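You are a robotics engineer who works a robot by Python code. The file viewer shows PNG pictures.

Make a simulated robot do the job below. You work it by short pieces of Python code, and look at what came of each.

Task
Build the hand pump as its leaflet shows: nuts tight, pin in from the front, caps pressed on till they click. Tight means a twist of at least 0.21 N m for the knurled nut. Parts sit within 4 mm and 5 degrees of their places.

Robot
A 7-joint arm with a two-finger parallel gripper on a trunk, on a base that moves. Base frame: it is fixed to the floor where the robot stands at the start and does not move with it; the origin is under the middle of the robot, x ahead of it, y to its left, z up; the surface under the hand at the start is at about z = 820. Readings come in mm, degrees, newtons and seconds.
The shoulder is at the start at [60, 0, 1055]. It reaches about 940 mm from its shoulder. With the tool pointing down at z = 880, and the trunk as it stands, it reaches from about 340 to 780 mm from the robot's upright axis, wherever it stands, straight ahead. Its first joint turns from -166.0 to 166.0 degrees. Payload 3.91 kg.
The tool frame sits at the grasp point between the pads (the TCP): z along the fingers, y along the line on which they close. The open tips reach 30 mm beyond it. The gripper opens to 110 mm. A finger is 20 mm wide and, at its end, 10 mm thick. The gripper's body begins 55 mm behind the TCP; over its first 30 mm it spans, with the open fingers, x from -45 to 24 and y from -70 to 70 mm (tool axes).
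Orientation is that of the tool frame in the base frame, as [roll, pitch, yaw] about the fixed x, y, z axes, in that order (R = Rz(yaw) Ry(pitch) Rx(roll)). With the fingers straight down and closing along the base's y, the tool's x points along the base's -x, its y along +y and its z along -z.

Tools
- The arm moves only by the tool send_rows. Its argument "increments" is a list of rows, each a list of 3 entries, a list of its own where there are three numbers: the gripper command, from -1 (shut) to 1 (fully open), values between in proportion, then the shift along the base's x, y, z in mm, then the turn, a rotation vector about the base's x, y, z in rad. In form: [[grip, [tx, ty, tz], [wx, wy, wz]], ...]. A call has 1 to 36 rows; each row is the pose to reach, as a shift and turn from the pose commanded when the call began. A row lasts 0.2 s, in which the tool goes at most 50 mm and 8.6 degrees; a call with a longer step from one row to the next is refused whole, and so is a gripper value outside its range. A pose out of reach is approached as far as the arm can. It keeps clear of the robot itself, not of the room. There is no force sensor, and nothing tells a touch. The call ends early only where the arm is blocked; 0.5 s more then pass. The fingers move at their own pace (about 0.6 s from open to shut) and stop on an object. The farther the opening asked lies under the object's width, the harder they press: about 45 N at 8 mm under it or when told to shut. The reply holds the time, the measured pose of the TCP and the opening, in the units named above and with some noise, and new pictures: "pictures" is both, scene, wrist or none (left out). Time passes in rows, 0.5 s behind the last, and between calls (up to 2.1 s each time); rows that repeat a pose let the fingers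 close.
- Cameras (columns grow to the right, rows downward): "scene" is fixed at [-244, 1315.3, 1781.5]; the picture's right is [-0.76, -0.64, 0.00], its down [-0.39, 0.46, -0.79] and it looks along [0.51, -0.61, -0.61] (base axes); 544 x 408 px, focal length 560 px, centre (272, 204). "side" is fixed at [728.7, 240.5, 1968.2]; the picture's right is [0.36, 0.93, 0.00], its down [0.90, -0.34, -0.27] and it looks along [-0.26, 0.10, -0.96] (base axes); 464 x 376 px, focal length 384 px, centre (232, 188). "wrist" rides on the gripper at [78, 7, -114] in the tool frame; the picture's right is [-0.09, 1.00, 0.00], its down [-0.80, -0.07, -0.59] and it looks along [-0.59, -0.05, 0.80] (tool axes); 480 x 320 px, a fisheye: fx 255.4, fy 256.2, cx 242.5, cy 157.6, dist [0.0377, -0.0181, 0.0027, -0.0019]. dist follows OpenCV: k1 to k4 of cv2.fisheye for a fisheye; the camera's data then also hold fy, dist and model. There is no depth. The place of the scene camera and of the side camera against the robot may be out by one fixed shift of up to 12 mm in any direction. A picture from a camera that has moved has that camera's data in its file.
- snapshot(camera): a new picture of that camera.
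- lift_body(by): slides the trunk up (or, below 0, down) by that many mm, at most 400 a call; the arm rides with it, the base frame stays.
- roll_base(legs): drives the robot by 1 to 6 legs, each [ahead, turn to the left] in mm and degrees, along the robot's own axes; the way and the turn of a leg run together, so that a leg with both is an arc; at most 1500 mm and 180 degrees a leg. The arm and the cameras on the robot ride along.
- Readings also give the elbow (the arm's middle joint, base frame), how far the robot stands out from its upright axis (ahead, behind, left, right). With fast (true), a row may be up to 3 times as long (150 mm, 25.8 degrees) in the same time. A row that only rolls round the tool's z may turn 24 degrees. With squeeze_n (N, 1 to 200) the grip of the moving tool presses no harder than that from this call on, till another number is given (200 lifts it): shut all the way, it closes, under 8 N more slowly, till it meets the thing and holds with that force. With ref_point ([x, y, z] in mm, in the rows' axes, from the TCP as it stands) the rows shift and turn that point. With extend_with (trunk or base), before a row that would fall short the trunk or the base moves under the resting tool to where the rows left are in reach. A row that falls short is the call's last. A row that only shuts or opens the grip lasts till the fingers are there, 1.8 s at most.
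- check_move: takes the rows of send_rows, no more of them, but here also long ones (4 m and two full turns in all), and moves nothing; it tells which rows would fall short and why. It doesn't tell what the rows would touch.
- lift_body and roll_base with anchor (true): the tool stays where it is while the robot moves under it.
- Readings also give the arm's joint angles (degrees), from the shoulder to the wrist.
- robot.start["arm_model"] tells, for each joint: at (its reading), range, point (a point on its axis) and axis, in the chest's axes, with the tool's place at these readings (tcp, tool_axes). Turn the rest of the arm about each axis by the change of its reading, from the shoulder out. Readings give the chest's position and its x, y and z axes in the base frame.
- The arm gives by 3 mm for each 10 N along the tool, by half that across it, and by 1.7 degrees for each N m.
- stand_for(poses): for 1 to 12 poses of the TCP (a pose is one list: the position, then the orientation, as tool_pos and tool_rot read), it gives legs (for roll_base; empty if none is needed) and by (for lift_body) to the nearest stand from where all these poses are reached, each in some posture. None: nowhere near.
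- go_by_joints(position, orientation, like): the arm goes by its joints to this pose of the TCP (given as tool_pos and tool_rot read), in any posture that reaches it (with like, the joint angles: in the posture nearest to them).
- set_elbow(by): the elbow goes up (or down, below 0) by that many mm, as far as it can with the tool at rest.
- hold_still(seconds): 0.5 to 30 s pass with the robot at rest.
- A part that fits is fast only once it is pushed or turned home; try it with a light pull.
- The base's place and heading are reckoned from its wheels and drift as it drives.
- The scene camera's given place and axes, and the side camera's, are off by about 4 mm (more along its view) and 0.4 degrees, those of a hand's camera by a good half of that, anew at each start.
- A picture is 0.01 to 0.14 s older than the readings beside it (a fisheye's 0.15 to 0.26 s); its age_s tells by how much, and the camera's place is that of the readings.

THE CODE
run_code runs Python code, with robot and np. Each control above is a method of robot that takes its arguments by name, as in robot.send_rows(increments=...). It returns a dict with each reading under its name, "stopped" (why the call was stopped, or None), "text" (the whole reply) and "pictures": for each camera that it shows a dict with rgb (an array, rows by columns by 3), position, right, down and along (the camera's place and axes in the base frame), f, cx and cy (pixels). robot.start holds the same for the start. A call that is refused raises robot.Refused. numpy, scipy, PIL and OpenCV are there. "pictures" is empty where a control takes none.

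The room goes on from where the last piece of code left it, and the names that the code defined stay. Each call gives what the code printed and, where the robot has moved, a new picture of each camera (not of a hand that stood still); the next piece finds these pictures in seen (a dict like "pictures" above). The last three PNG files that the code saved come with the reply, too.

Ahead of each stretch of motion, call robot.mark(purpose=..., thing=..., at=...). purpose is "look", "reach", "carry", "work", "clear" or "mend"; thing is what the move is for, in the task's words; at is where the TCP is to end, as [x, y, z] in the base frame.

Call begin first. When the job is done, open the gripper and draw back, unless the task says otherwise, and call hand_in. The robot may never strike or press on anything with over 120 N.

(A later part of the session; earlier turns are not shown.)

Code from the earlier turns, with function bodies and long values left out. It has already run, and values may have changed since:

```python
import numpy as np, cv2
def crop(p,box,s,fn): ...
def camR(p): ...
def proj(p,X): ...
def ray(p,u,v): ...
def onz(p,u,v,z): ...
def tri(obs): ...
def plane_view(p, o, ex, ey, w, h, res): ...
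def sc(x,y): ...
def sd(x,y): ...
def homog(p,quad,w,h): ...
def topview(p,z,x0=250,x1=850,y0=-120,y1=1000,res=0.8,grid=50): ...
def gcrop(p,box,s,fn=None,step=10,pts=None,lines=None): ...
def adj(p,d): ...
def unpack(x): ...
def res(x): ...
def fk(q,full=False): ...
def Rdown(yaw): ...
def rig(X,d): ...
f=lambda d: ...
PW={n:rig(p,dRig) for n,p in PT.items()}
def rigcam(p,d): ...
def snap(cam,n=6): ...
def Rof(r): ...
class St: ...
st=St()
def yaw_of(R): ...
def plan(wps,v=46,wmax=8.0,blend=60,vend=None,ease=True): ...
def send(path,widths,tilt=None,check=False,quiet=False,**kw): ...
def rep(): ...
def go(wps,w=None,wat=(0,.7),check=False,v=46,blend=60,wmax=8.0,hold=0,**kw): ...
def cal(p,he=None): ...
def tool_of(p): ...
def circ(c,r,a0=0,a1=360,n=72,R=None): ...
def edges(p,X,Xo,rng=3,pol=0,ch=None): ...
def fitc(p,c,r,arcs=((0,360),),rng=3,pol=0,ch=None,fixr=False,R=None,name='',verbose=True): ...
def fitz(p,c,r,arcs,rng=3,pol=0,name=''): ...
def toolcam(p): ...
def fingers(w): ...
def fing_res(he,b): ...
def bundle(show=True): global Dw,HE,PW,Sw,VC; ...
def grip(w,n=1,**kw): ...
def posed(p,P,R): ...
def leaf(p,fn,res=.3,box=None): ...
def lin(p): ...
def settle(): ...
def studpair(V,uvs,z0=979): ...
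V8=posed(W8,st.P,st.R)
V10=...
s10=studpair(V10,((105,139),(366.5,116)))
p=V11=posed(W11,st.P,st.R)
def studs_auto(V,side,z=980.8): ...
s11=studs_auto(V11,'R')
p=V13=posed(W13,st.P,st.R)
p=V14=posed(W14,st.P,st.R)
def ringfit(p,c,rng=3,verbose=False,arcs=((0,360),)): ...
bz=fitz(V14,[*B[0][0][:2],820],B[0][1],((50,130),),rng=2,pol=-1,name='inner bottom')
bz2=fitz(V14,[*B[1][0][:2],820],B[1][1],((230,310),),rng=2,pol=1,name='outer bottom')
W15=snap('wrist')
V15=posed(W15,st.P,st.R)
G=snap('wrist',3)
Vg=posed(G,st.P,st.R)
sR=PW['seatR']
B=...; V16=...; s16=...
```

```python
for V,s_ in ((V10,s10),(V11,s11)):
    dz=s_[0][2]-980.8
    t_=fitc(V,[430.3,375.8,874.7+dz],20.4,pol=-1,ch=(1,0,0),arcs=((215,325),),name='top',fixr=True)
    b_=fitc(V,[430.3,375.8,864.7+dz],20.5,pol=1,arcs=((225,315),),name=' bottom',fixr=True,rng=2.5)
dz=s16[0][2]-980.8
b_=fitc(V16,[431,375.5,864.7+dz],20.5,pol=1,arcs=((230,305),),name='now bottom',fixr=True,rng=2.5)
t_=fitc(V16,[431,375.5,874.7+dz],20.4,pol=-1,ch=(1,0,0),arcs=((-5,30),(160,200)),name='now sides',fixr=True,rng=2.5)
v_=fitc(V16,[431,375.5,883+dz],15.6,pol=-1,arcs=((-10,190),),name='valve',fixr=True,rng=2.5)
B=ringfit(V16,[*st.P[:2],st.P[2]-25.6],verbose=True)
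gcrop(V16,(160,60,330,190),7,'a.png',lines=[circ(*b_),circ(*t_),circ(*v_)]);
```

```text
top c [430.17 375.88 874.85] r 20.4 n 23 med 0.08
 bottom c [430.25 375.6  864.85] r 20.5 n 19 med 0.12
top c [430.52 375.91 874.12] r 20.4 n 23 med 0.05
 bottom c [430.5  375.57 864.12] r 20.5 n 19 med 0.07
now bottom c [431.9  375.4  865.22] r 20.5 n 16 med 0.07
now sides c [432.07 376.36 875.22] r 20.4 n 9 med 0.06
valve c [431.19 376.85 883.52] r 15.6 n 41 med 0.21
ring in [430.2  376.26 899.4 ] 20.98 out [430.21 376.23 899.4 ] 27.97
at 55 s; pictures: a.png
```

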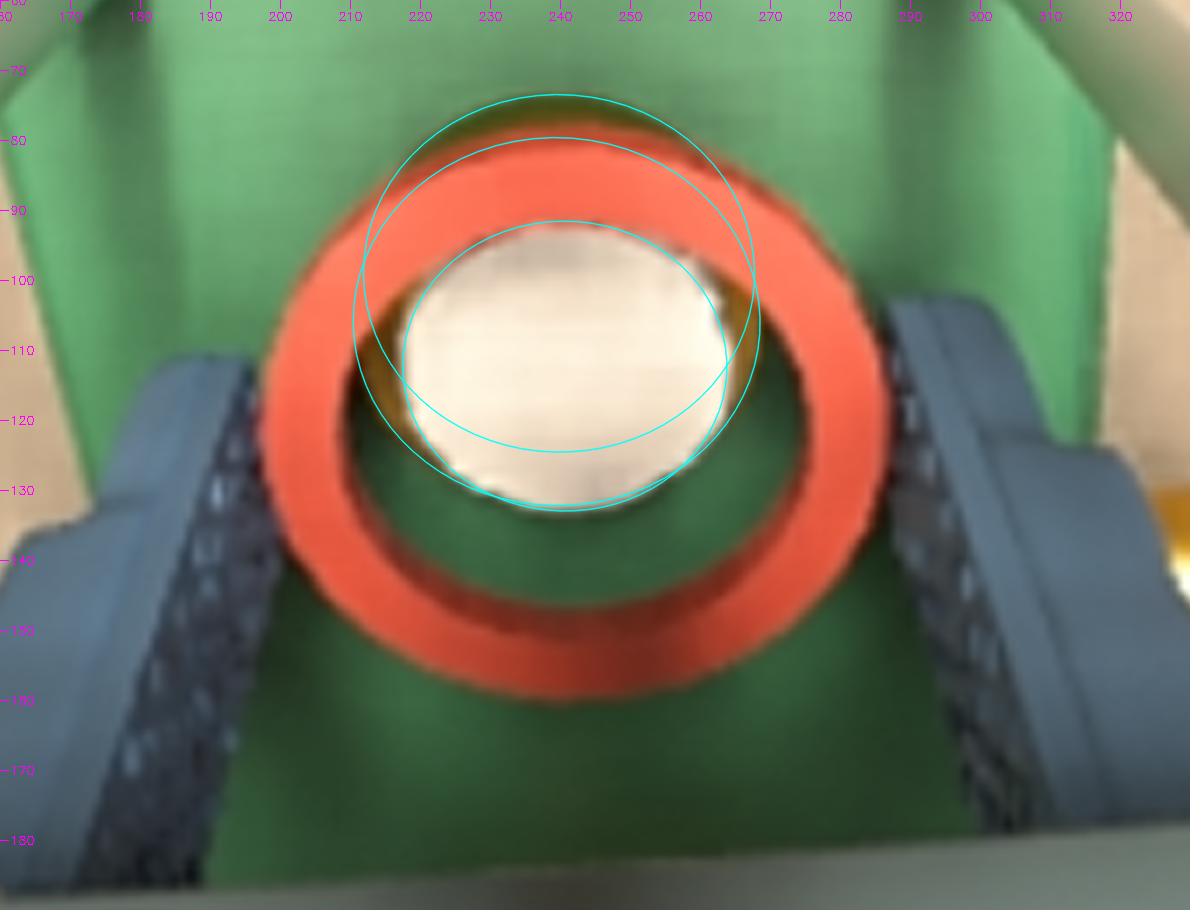

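```python
tg=st.P[:2]+[1.4,-0.4]
robot.mark(purpose='carry',thing='red ring',at=[float(tg[0]),float(tg[1]),896])
go([([*tg,918],273),([*tg,909.5],273)],v=8,blend=3,hold=3)
W17=snap('wrist'); p=V17=posed(W17,st.P,st.R)
s17=studs_auto(p,'R'); dz=s17[0][2]-980.8
t_=fitc(p,[431.5,375.5,874.7+dz],20.4,pol=-1,ch=(0,1,-1),arcs=((-5,30),(160,200)),name='now sides',fixr=True,rng=2.5)
v_=fitc(p,[431,376,883+dz],15.6,pol=-1,arcs=((-10,190),),name='valve',fixr=True,rng=2.5)
B=ringfit(p,[*st.P[:2],st.P[2]-25.6],verbose=True)
gcrop(p,(180,65,310,170),9,'a.png');
```

```text
t 55.6 tcp [429.8, 372.6, 909.9] err [-1.8 -2.8  0.4] roterr [ 0.2  0.1 -0.1] yaw 273.0 w 55.3 q [8.4, 14.9, 1.5, 139.1, -0.5, 26.1, -98.8] chest z 1053.5
studs [471.47 335.99 981.55] [391.63 331.   981.55] mid [431.55 333.49 981.55]
now sides c [431.52 377.79 875.45] r 20.4 n 14 med 0.06
valve c [430.64 378.01 883.75] r 15.6 n 41 med 0.22
ring in [431.61 375.95 883.9 ] 20.98 out [431.63 375.8  883.9 ] 28.0
at 56 s; pictures: scene, wrist, side, a.png
```

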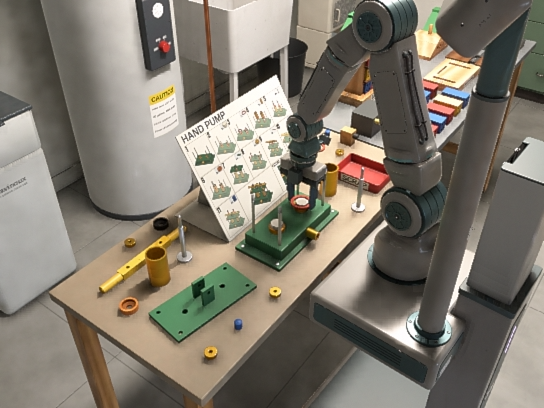

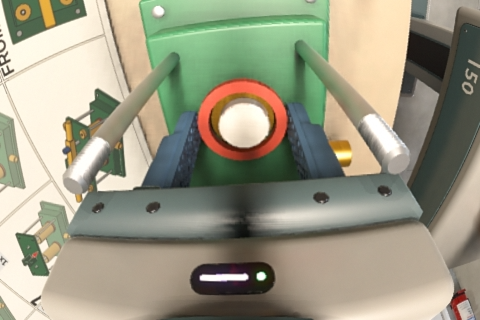

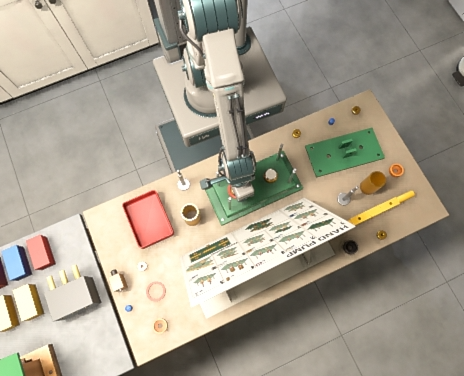

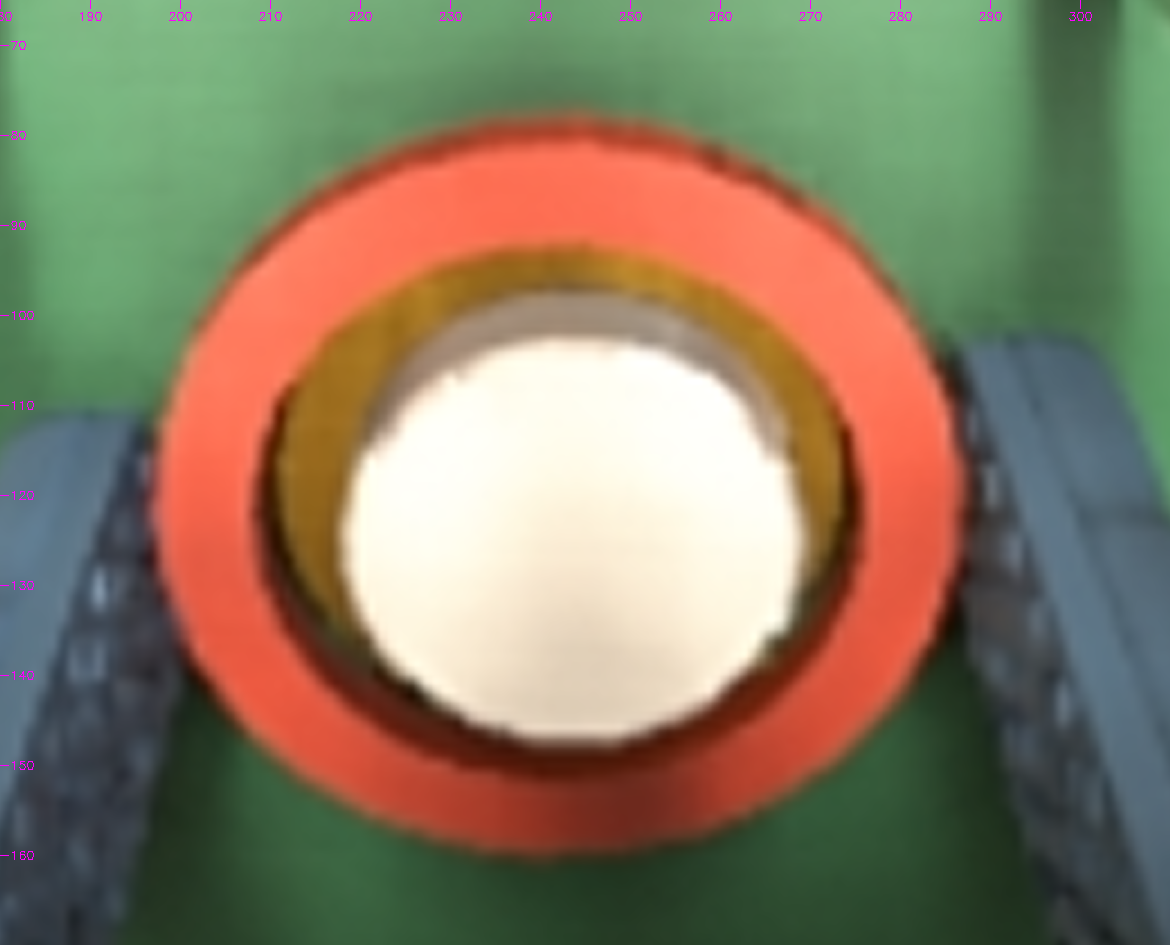

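```python
vb=fitc(V17,[431,376.3,874.7+dz],15.8,arcs=((220,320),),fixr=True,name='valve bottom',rng=2.5,pol=-1,ch=(-.3,0,1))
dy=np.clip(np.mean([vb[0][1]+.67,376.95])-375.9,-1.5,1.5); print(dy)
tg=st.P[:2]+[-0.2,dy*.85]
robot.mark(purpose='carry',thing='red ring',at=[float(tg[0]),float(tg[1]),896])
go([([*tg,907.5],273),([*tg,896],273)],v=4,blend=1,hold=3)
W18=snap('wrist'); p=V18=posed(W18,st.P,st.R)
try: s18=studs_auto(p,'R')
except Exception as e: print(e)
B=ringfit(p,[*st.P[:2],st.P[2]-25.6],verbose=True)
gcrop(p,(180,65,310,170),9,'a.png');
```

```text
valve bottom c [430.51 377.49 875.45] r 15.8 n 21 med 0.1
1.5
t 57.3 tcp [430.0, 375.9, 896.5] err [-1.4 -0.8  0.5] roterr [ 0.1  0.2 -0.1] yaw 273.0 w 55.3 q [5.5, 17.1, -1.0, 139.4, 0.8, 23.5, -99.6] chest z 1054.9
studs [473.19 335.72 981.29] [393.33 330.98 981.29] mid [433.26 333.35 981.29]
ring in [431.4  377.62 870.4 ] 21.47 out [431.42 377.13 870.4 ] 27.93
at 57 s; pictures: scene, wrist, side, a.png
```

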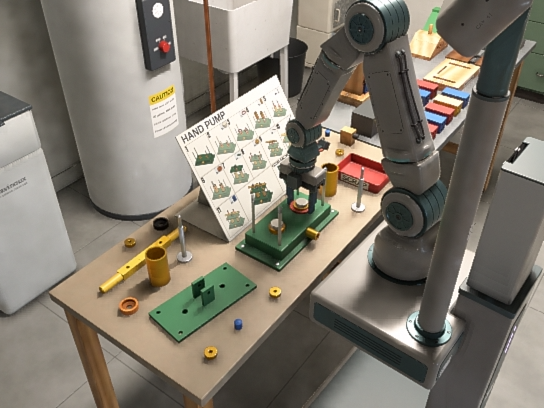

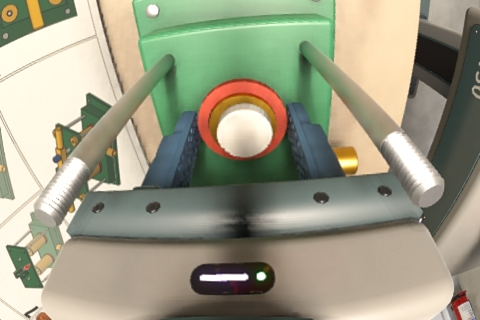

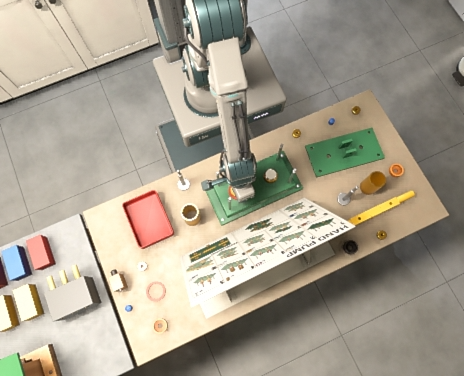

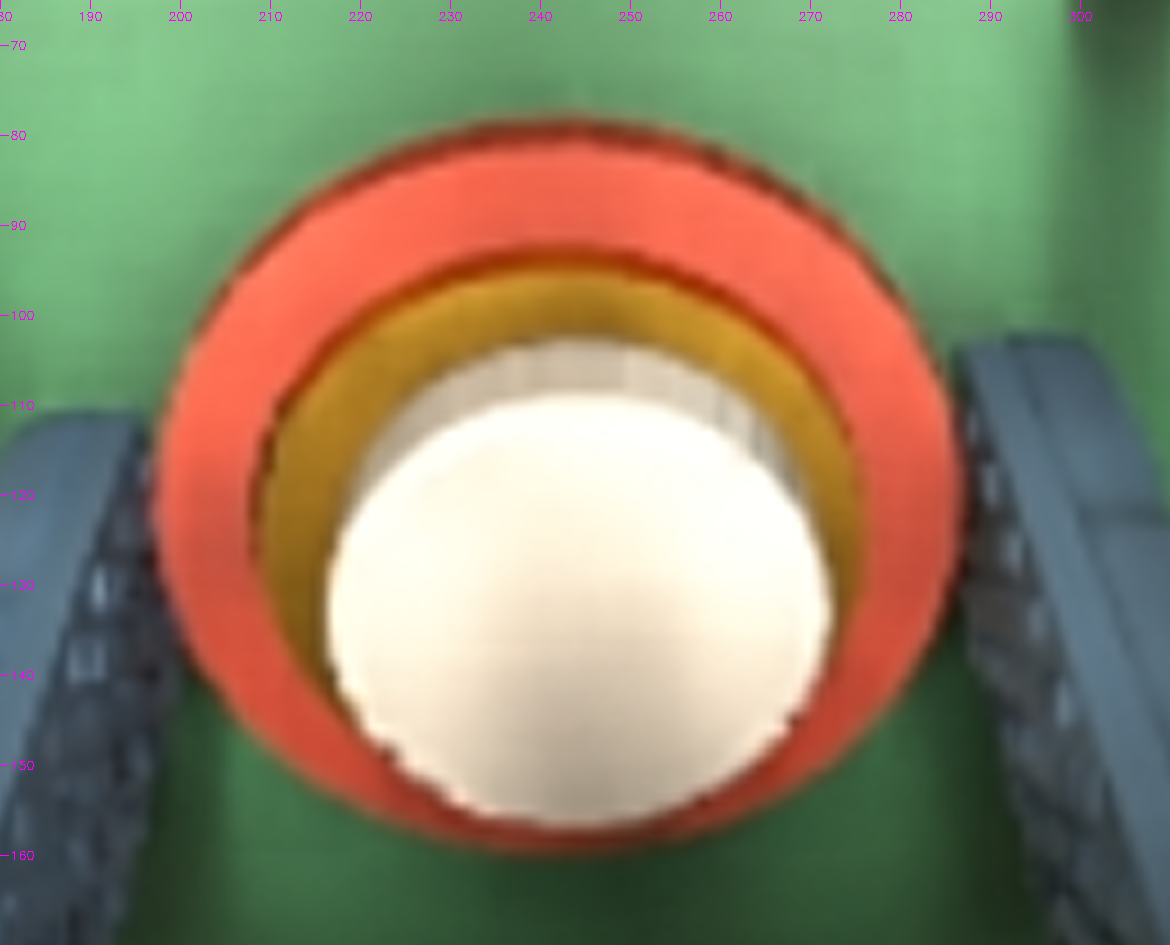

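```python
robot.mark(purpose='clear',thing='red ring',at=[float(a) for a in st.P])
grip(68)
G=snap('wrist',3); crop(G,(180,65,310,170),6,'b.png')
robot.mark(purpose='reach',thing='second red ring',at=[611,47,890])
go([([*st.P[:2],1040],273),([470,150,1035],None),([611,47,965],190),([611,47,890],190)],w=72,blend=[25,80,50],hold=2,wat=(.35,1))
W19=snap('wrist'); p=V19=posed(W19,st.P,st.R)
B=ringfit(p,fitc(p,[611,47,825.5],27.8,ch=(1,-1,-1),pol=-1,rng=6,fixr=True,verbose=False)[0],verbose=True)
gcrop(p,(0,0,480,200),3,'a.png',pts=list(PW.values()),step=20,lines=[circ(*B[0]),circ(*B[1])]);
```

```text
t 57.9 tcp [431.2, 376.3, 894.7] err [-0.2 -0.4 -1.3] roterr [-0.   0.1 -0.3] yaw 273.0 w 68.3 q [5.4, 17.2, -1.0, 139.3, 0.8, 23.6, -99.4] chest z 1054.9
t 61.6 tcp [610.8, 43.0, 889.1] err [-0.2 -4.  -0.9] roterr [-0.1 -0.1 -0.1] yaw 190.0 w 72.5 q [25.6, 51.2, -18.5, 76.6, 17.6, 54.9, -57.3] chest z 1054.9
ring in [612.81  50.46 825.5 ] 20.68 out [612.57  50.43 825.5 ] 27.64
at 62 s; pictures: scene, wrist, side, b.png, a.png
```

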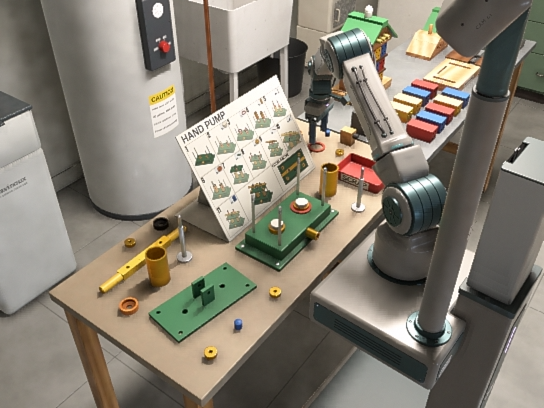

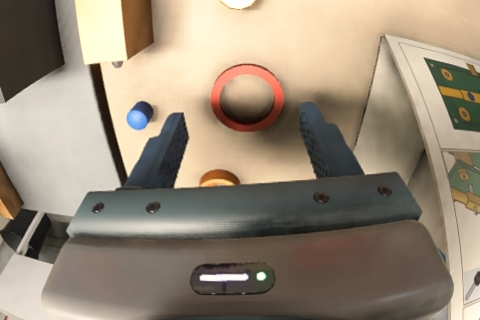

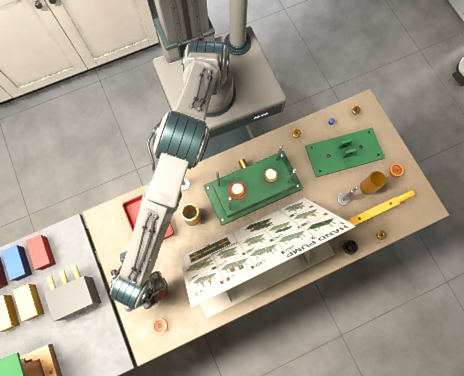

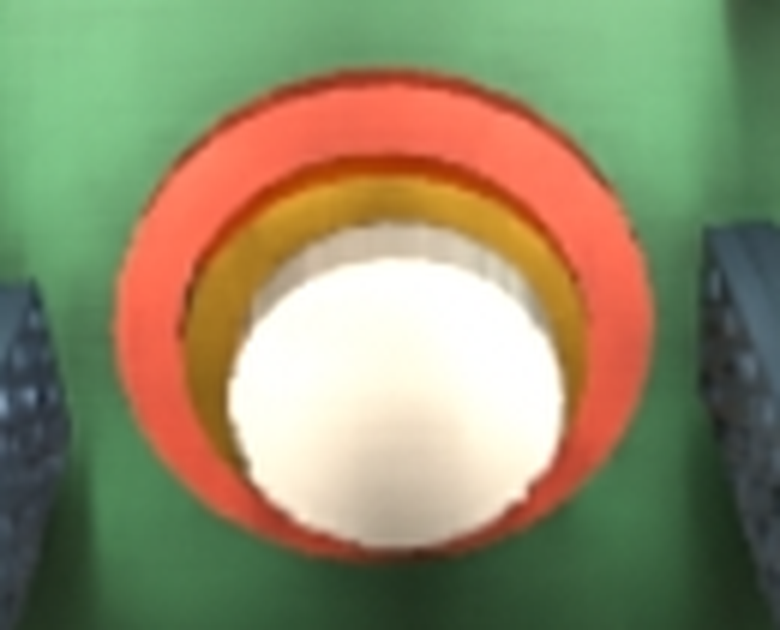

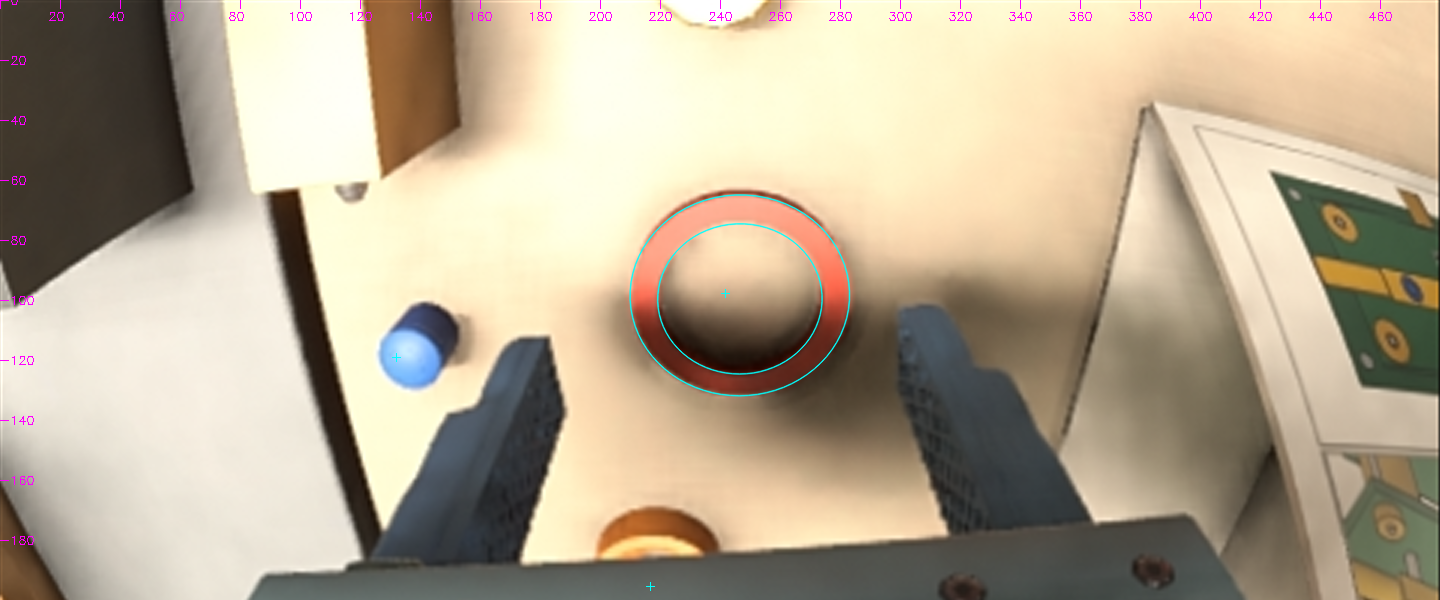

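```python
g=[612.6,50.0,850.0]
robot.mark(purpose='reach',thing='second red ring',at=g)
go([([g[0],g[1],872],None),(g,190)],w=66,v=18,blend=10)
grip(0,squeeze_n=10)
G=snap('wrist',3); Vg=posed(G,st.P,st.R); B=ringfit(Vg,onz(Vg,241.5,121,st.P[2]-25.6),verbose=True); print(st.P); crop(G,(160,60,330,190),5,'b.png')
sL=PW['seatL']
if 52<st.last['gripper_width']<58:
    robot.mark(purpose='carry',thing='second red ring',at=[424.4,484.3,930])
    go([([*st.P[:2],960],190),([460,170,1045],None),([*sL[:2],1045],93),([*sL[:2],935],93)],blend=[50,80,28],hold=3)
    W20=snap('wrist'); p=V20=posed(W20,st.P,st.R)
    s20=studs_auto(p,'L'); B=ringfit(p,[*st.P[:2],st.P[2]-25.6],verbose=True,rng=4)
    gcrop(p,(160,50,330,190),7,'a.png',lines=[circ(*B[0]),circ(*B[1])]);
```

```text
t 62.9 tcp [612.4, 47.9, 850.4] err [-0.2 -2.1  0.4] roterr [-0.2 -0.1 -0.3] yaw 190.0 w 66.4 q [25.2, 54.4, -18.5, 77.5, 19.5, 51.1, -58.0] chest z 1054.8
t 64.0 tcp [612.9, 47.7, 850.2] err [ 0.3 -2.3  0.2] roterr [-0.1 -0.1 -0.2] yaw 190.0 w 52.8 q [25.2, 54.5, -18.5, 77.3, 19.5, 51.1, -58.0] chest z 1054.8
ring in [613.17  50.19 824.4 ] 20.89 out [613.    50.15 824.4 ] 27.83
[612.6  50.  850. ]
t 68.3 tcp [421.8, 483.4, 935.9] err [-2.6 -0.9  0.9] roterr [-0.4 -0.2 -0.3] yaw 93.0 w 52.8 q [-26.3, 11.0, -14.2, 138.4, 4.5, 30.9, 96.3] chest z 1055.5
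studs [383.87 524.96 980.11] [463.72 529.87 980.11] mid [423.8  527.42 980.11]
ring in [424.46 483.72 909.4 ] 20.85 out [424.47 483.36 909.4 ] 28.09
at 68 s; pictures: scene, wrist, side, b.png, a.png
```

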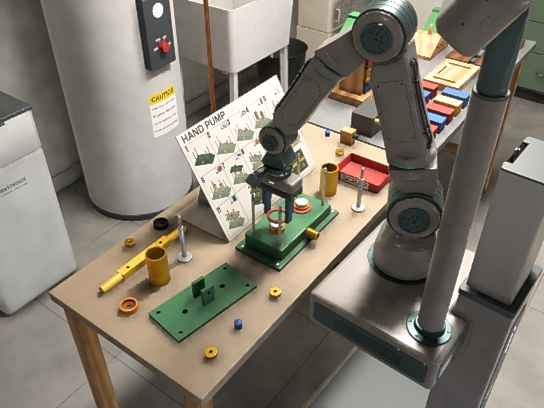

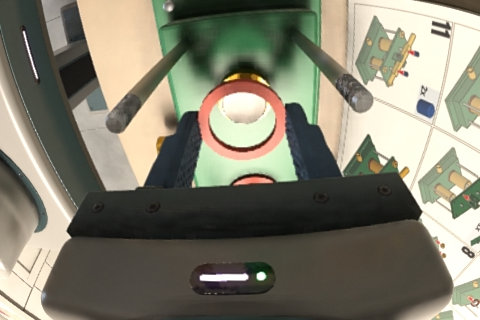

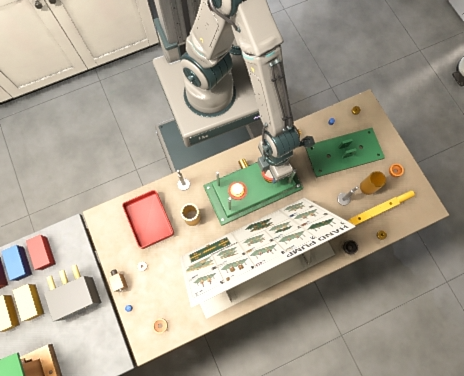

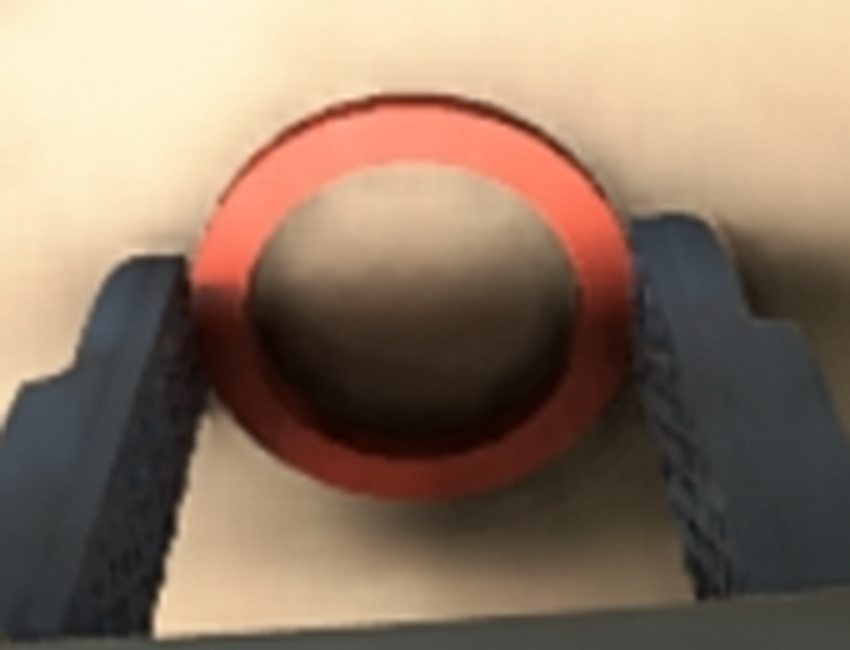

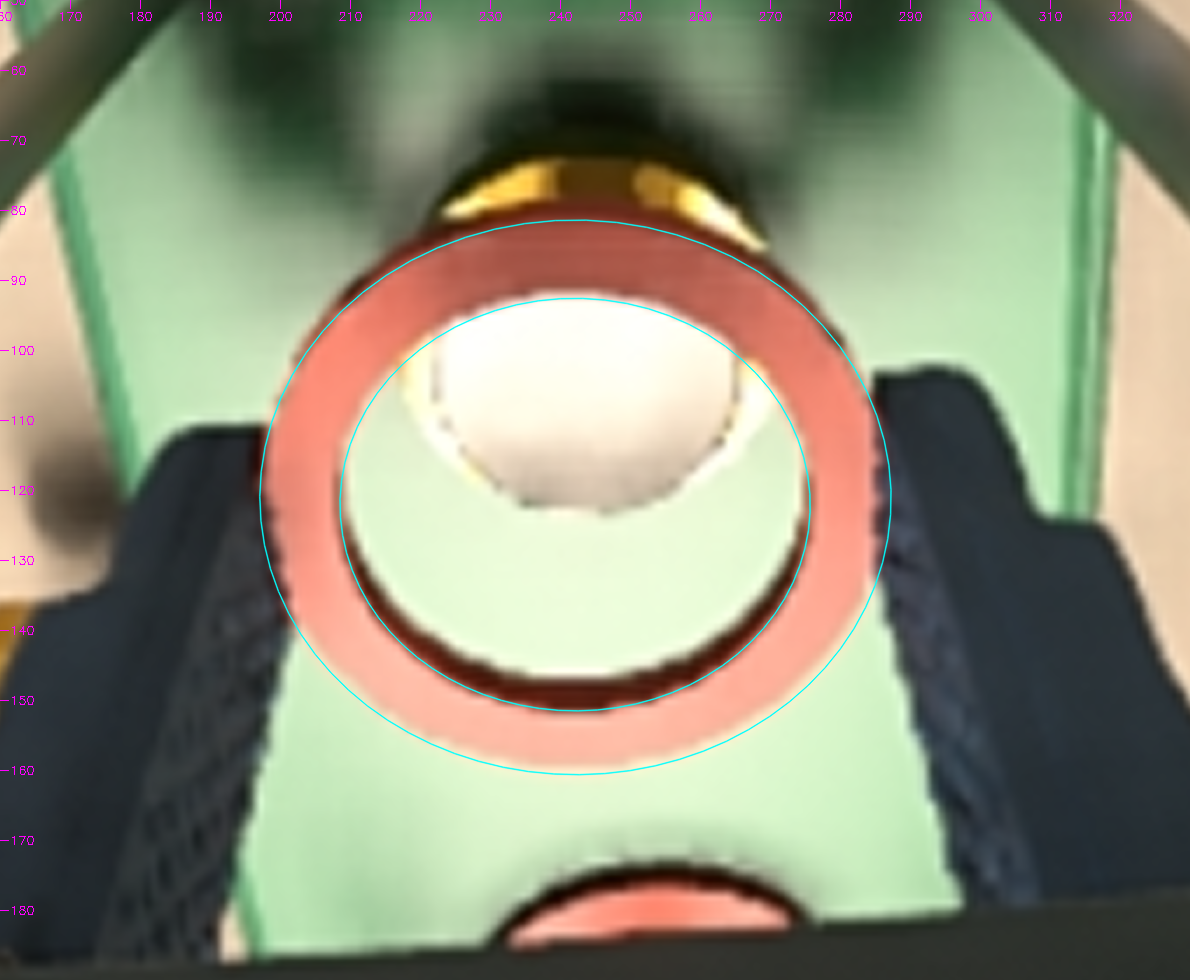

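```python
dz=s20[0][2]-980.8; p=dict(V20); p['gam']=.7
t_=fitc(p,[425.5,484,874.7+dz],20.5,pol=-1,ch=(1,.3,0),arcs=((55,130),),name='seat top',fixr=True,rng=3)
t2=fitc(p,t_[0],20.5,pol=-1,ch=(1,0,0),arcs=((55,130),(185,225),(-45,-5)),name='seat top+sides',fixr=True,rng=2)
rc=np.array([424.45,483.7])
d=t2[0][:2]-rc; print(d)
gcrop(p,(160,50,330,190),6,'b.png',lines=[circ(*t2)])
tg=st.P[:2]+d
robot.mark(purpose='carry',thing='second red ring',at=[float(tg[0]),float(tg[1]),896])
go([([*tg,925],93),([*tg,909.5],93)],v=10,blend=3,hold=3)
W21=snap('wrist'); p=V21=posed(W21,st.P,st.R)
s21=studs_auto(p,'L'); B=ringfit(p,[*st.P[:2],st.P[2]-25.6],verbose=True)
gcrop(p,(180,65,310,170),9,'a.png');
```

```text
seat top c [425.88 485.21 874.01] r 20.5 n 16 med 0.07
seat top+sides c [425.71 485.14 874.01] r 20.5 n 28 med 0.23
[1.26 1.44]
t 69.8 tcp [424.8, 483.5, 909.8] err [-0.9 -2.2  0.3] roterr [-0.4 -0.2 -0.3] yaw 93.0 w 52.8 q [-25.0, 15.4, -13.0, 138.9, 6.9, 26.1, 94.0] chest z 1055.5
studs [383.03 525.66 981.29] [462.88 530.44 981.29] mid [422.95 528.05 981.29]
ring in [425.68 485.24 883.9 ] 20.94 out [425.65 484.9  883.9 ] 28.11
at 70 s; pictures: scene, wrist, side, b.png, a.png
```

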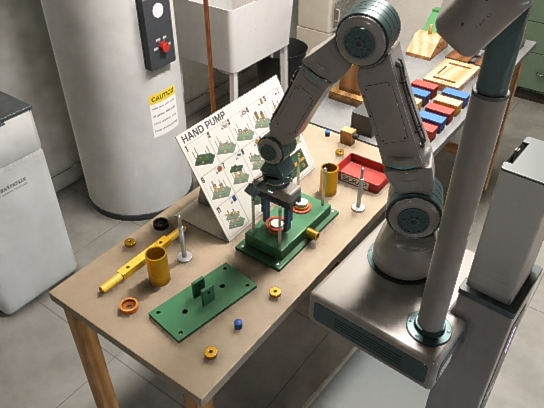

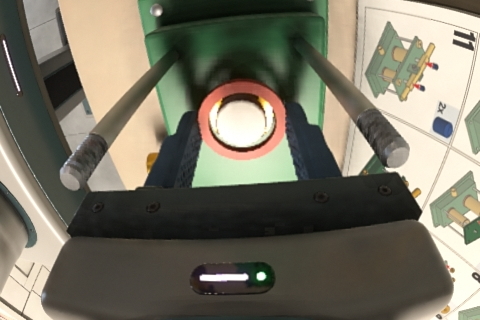

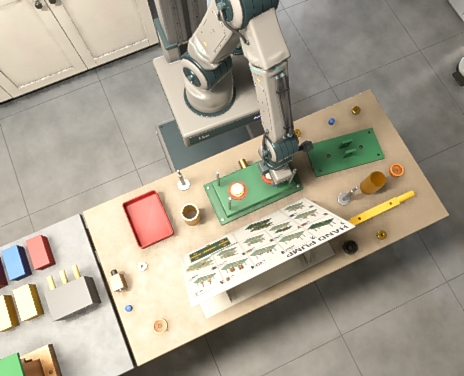

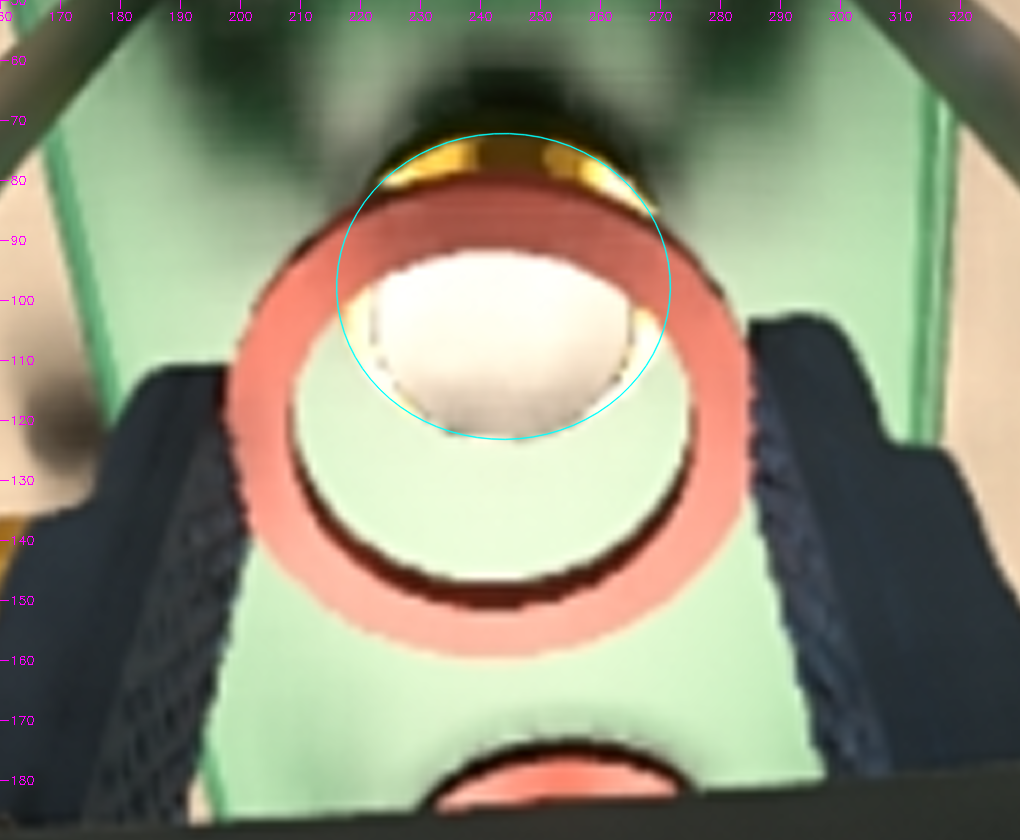

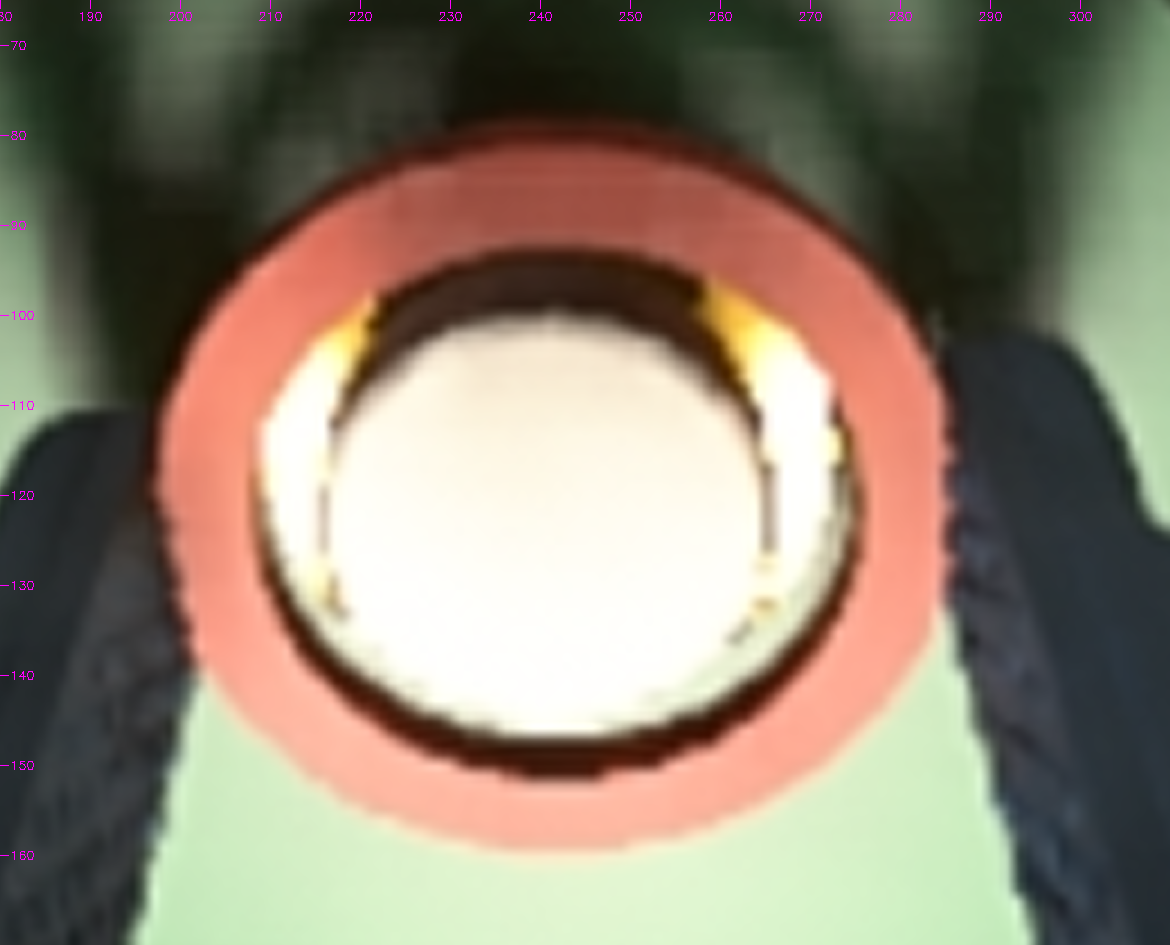

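```python
dz=s21[0][2]-980.8
va=fitc(V8,[424.2,484,883],15.3,arcs=((50,130),),fixr=True,name='valve top then',rng=3,pol=-1)
vb=fitc(V21,[425,485,883+dz],15.3,arcs=((50,130),),fixr=True,name='valve top now',rng=3,pol=-1)
seat=vb[0][:2]+(np.array([424.35,484.25])-va[0][:2]); print(seat)
d=np.clip(seat-np.array([425.67,485.15]),-1,1); tg=st.P[:2]+d*.8; print(d)
go([([*tg,907.5],93),([*tg,896],93)],v=4,blend=1,hold=2)
W22=snap('wrist'); p=V22=posed(W22,st.P,st.R)
gcrop(p,(180,65,310,170),9,'a.png'); 
try: s22=studs_auto(p,'L')
except Exception as e: print(e)
```

```text
valve top then c [423.98 484.76 883.  ] r 15.3 n 17 med 0.12
valve top now c [424.73 485.74 883.49] r 15.3 n 17 med 0.15
[425.1  485.23]
[-0.57  0.08]
t 71.3 tcp [423.9, 484.1, 895.4] err [-1.3 -1.7 -0.6] roterr [-0.4 -0.2 -0.3] yaw 93.0 w 52.8 q [-24.4, 17.7, -12.1, 139.4, 8.3, 23.4, 93.0] chest z 1055.6
studs [383.22 524.4  980.13] [463.08 529.13 980.13] mid [423.15 526.77 980.13]
at 71 s; pictures: scene, wrist, side, a.png
```

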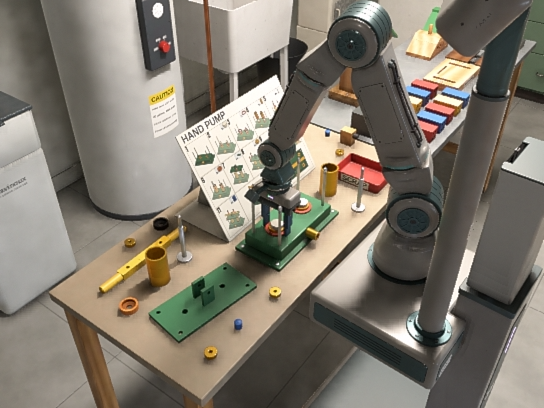

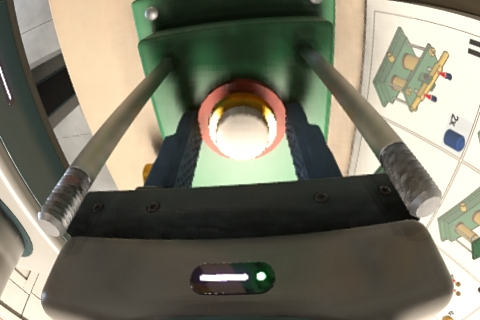

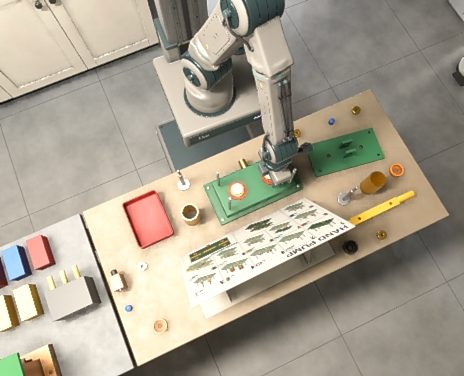

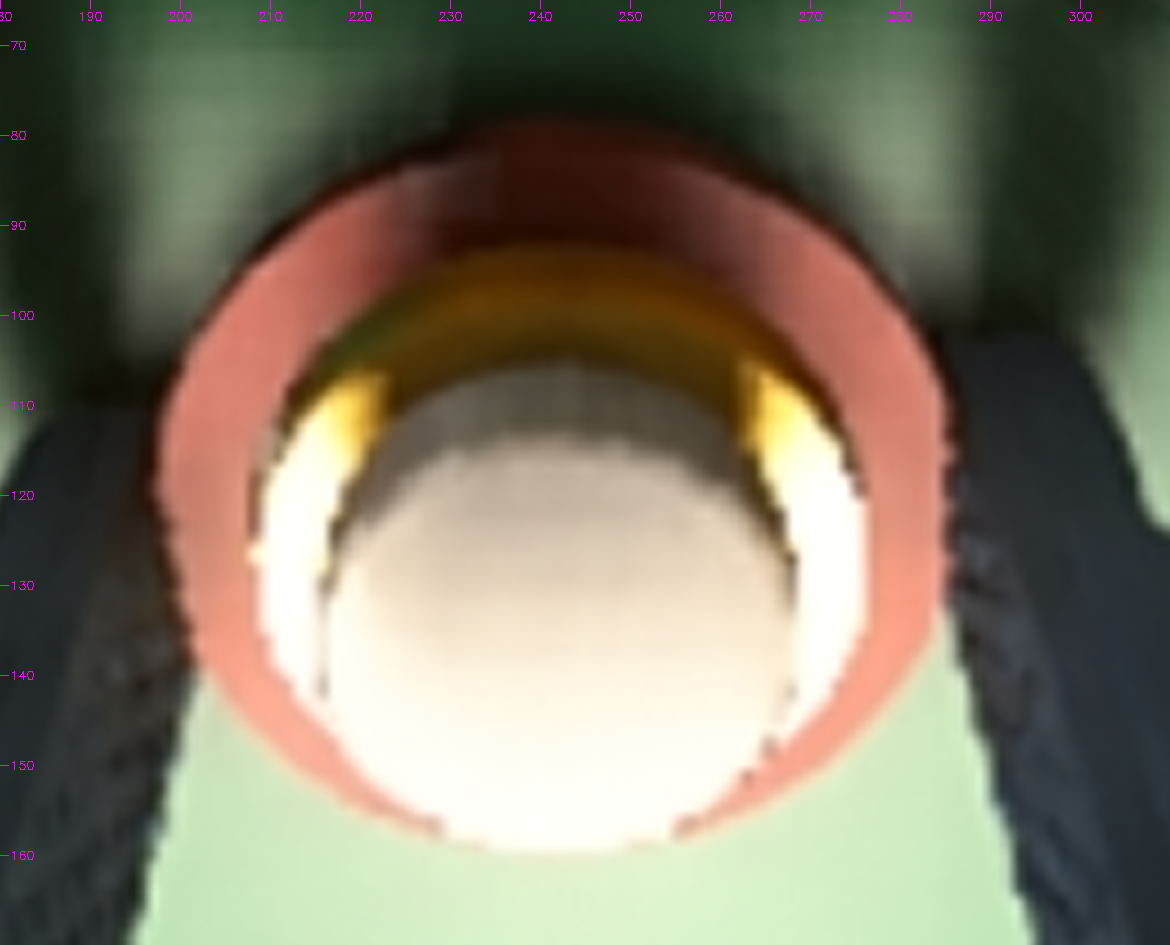

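```python
robot.mark(purpose='clear',thing='second red ring',at=[float(a) for a in st.P])
grip(68)
G=snap('wrist',3); crop(G,(180,65,310,170),6,'b.png')
c=np.array([558.2,762,903.6])
robot.mark(purpose='reach',thing='cylinder',at=[558.2,762,950])
go([([*st.P[:2],1040],93),([c[0],c[1],1025],93),([c[0],c[1],950],93)],w=70,blend=[25,45],hold=2,wat=(.35,1))
W23=snap('wrist'); p=V23=posed(W23,st.P,st.R)
ci=fitc(p,c,21.4,pol=1,rng=5,name='in'); co=fitc(p,ci[0],25.2,pol=-1,rng=2.5,name='out')
gcrop(p,(0,0,480,200),3,'a.png',pts=list(PW.values()),step=20,lines=[circ(*ci),circ(*co)]);
```

```text
t 71.9 tcp [424.0, 484.2, 895.3] err [-1.2 -1.6 -0.7] roterr [-0.4 -0.2 -0.3] yaw 93.0 w 68.2 q [-24.4, 17.7, -12.1, 139.4, 8.3, 23.4, 93.1] chest z 1055.6
t 75.0 tcp [557.9, 758.7, 950.5] err [-0.3 -3.3  0.5] roterr [-0.1 -0.1 -0.5] yaw 93.0 w 70.1 q [-43.2, 38.3, -8.2, 88.1, 6.1, 54.2, 121.0] chest z 1053.9
in c [557.91 764.19 903.6 ] r 20.89 n 73 med 0.16
out c [557.81 763.87 903.6 ] r 25.05 n 69 med 0.15
at 75 s; pictures: scene, wrist, side, b.png, a.png
```

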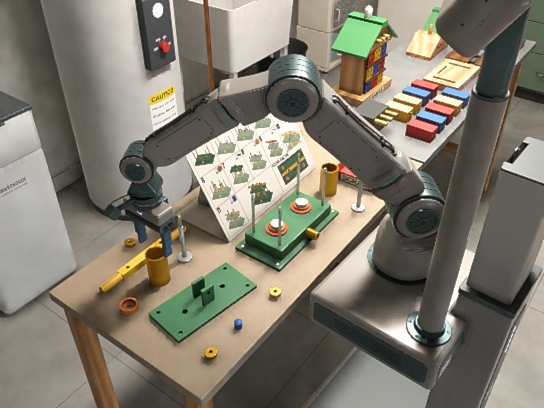

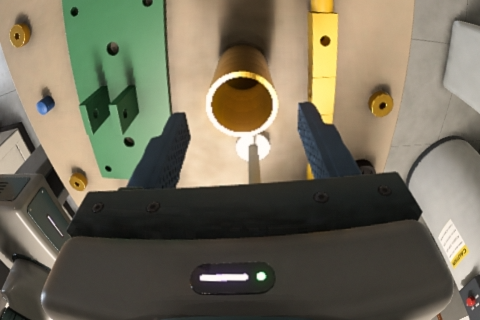

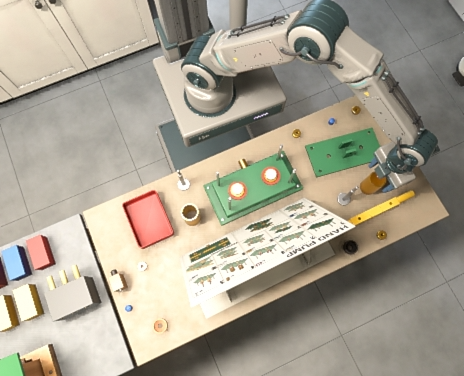

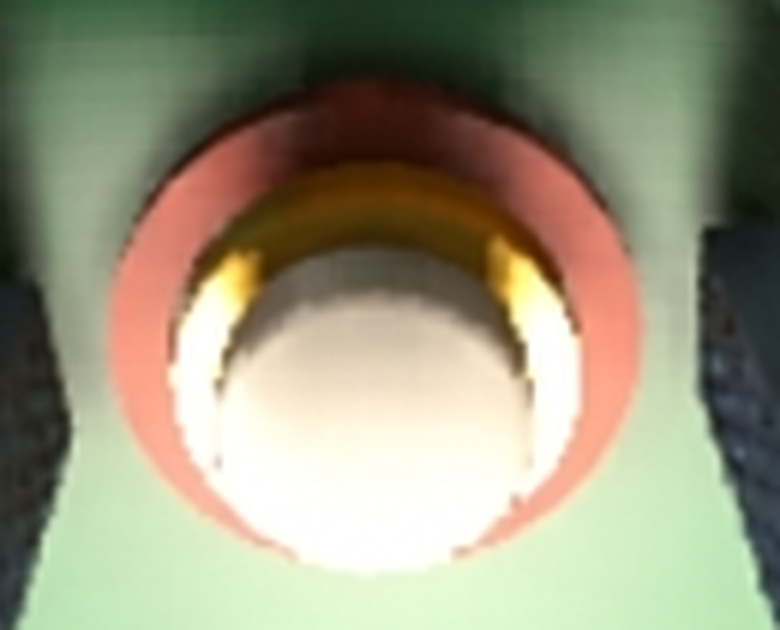

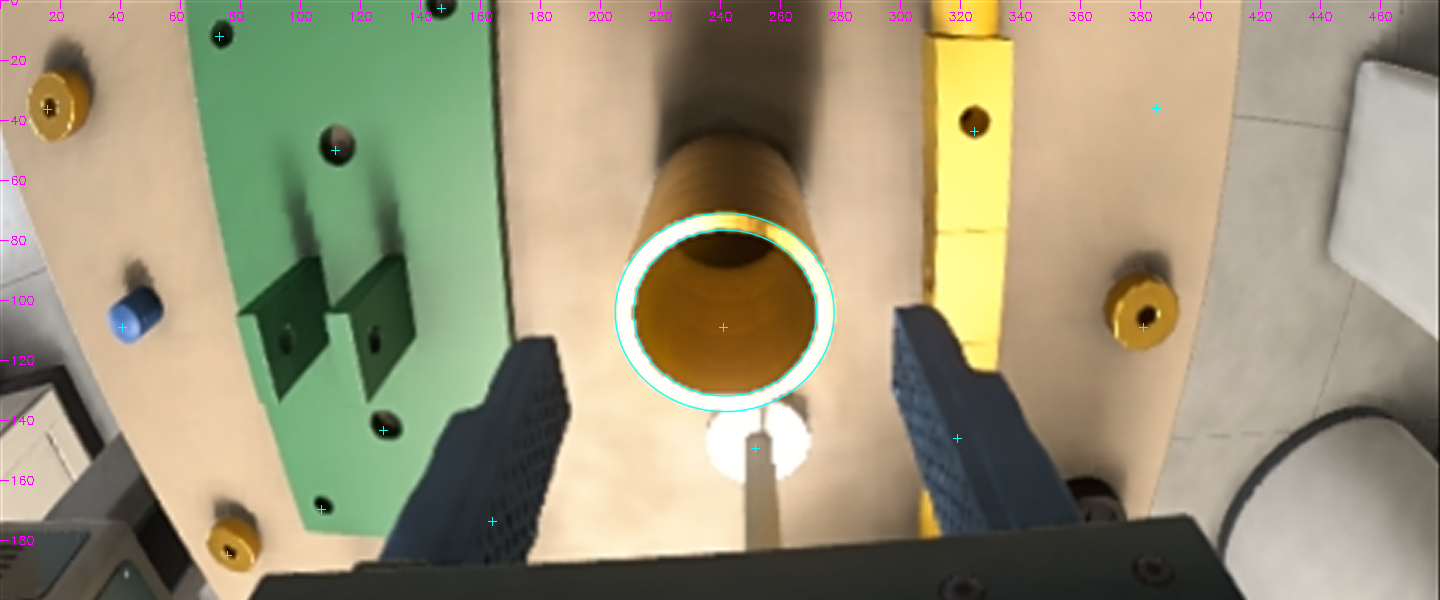

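```python
g=[557.9,763.4,903]
robot.mark(purpose='reach',thing='cylinder',at=g)
go([([g[0],g[1],935],None),(g,93)],w=62,v=22,blend=10)
grip(0,squeeze_n=25)
G=snap('wrist',3); Vg=posed(G,st.P,st.R)
ci=fitc(Vg,[*g[:2],902.5],21.4,pol=1,rng=4,name='in'); co=fitc(Vg,ci[0],25,pol=-1,rng=2.5,name='out',arcs=((20,160),(200,340)))
cb=fitc(Vg,[*g[:2],820.3],25,rng=3,name='bottom',arcs=((10,170),),fixr=True)
gcrop(Vg,(160,40,330,200),6,'b.png',lines=[circ(*ci),circ(*co),circ(*cb)])
sL=np.array([425,484.8])
if 46<st.last['gripper_width']<52:
    robot.mark(purpose='carry',thing='cylinder',at=[425,484.8,975])
    go([([*st.P[:2],1085],93),([*sL,1090],93),([*sL,975],93)],blend=[45,25],hold=3)
    W24=snap('wrist'); p=V24=posed(W24,st.P,st.R)
    s24=studs_auto(p,'L')
    p=dict(p); p['rgb']=(255*(p['rgb']/255.)**.7).astype(np.uint8)
    gcrop(p,(170,35,320,185),7,'a.png');
```

```text
t 76.5 tcp [558.2, 760.9, 902.6] err [ 0.3 -2.5 -0.4] roterr [-0.2 -0.1 -0.5] yaw 93.0 w 63.9 q [-43.1, 42.4, -7.8, 89.3, 6.8, 48.9, 120.7] chest z 1053.9
t 77.4 tcp [557.8, 761.0, 902.9] err [-0.1 -2.4 -0.1] roterr [-0.2 -0.1 -0.5] yaw 93.0 w 49.5 q [-43.2, 42.4, -7.9, 89.3, 6.8, 48.9, 120.7] chest z 1053.9
in c [557.95 762.72 902.5 ] r 21.32 n 57 med 0.15
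out c [557.88 762.39 902.5 ] r 25.29 n 35 med 0.17
bottom c [557.81 763.38 820.3 ] r 25 n 22 med 0.19
t 80.9 tcp [424.3, 484.0, 976.2] err [-0.7 -0.8  1.2] roterr [-0.2 -0.1 -0.5] yaw 93.0 w 49.5 q [-30.7, 5.7, -18.3, 135.7, 2.5, 38.9, 98.4] chest z 1053.9
studs [383.15 523.98 981.11] [463.02 528.67 981.11] mid [423.08 526.33 981.11]
at 81 s; pictures: scene, wrist, side, b.png, a.png
```

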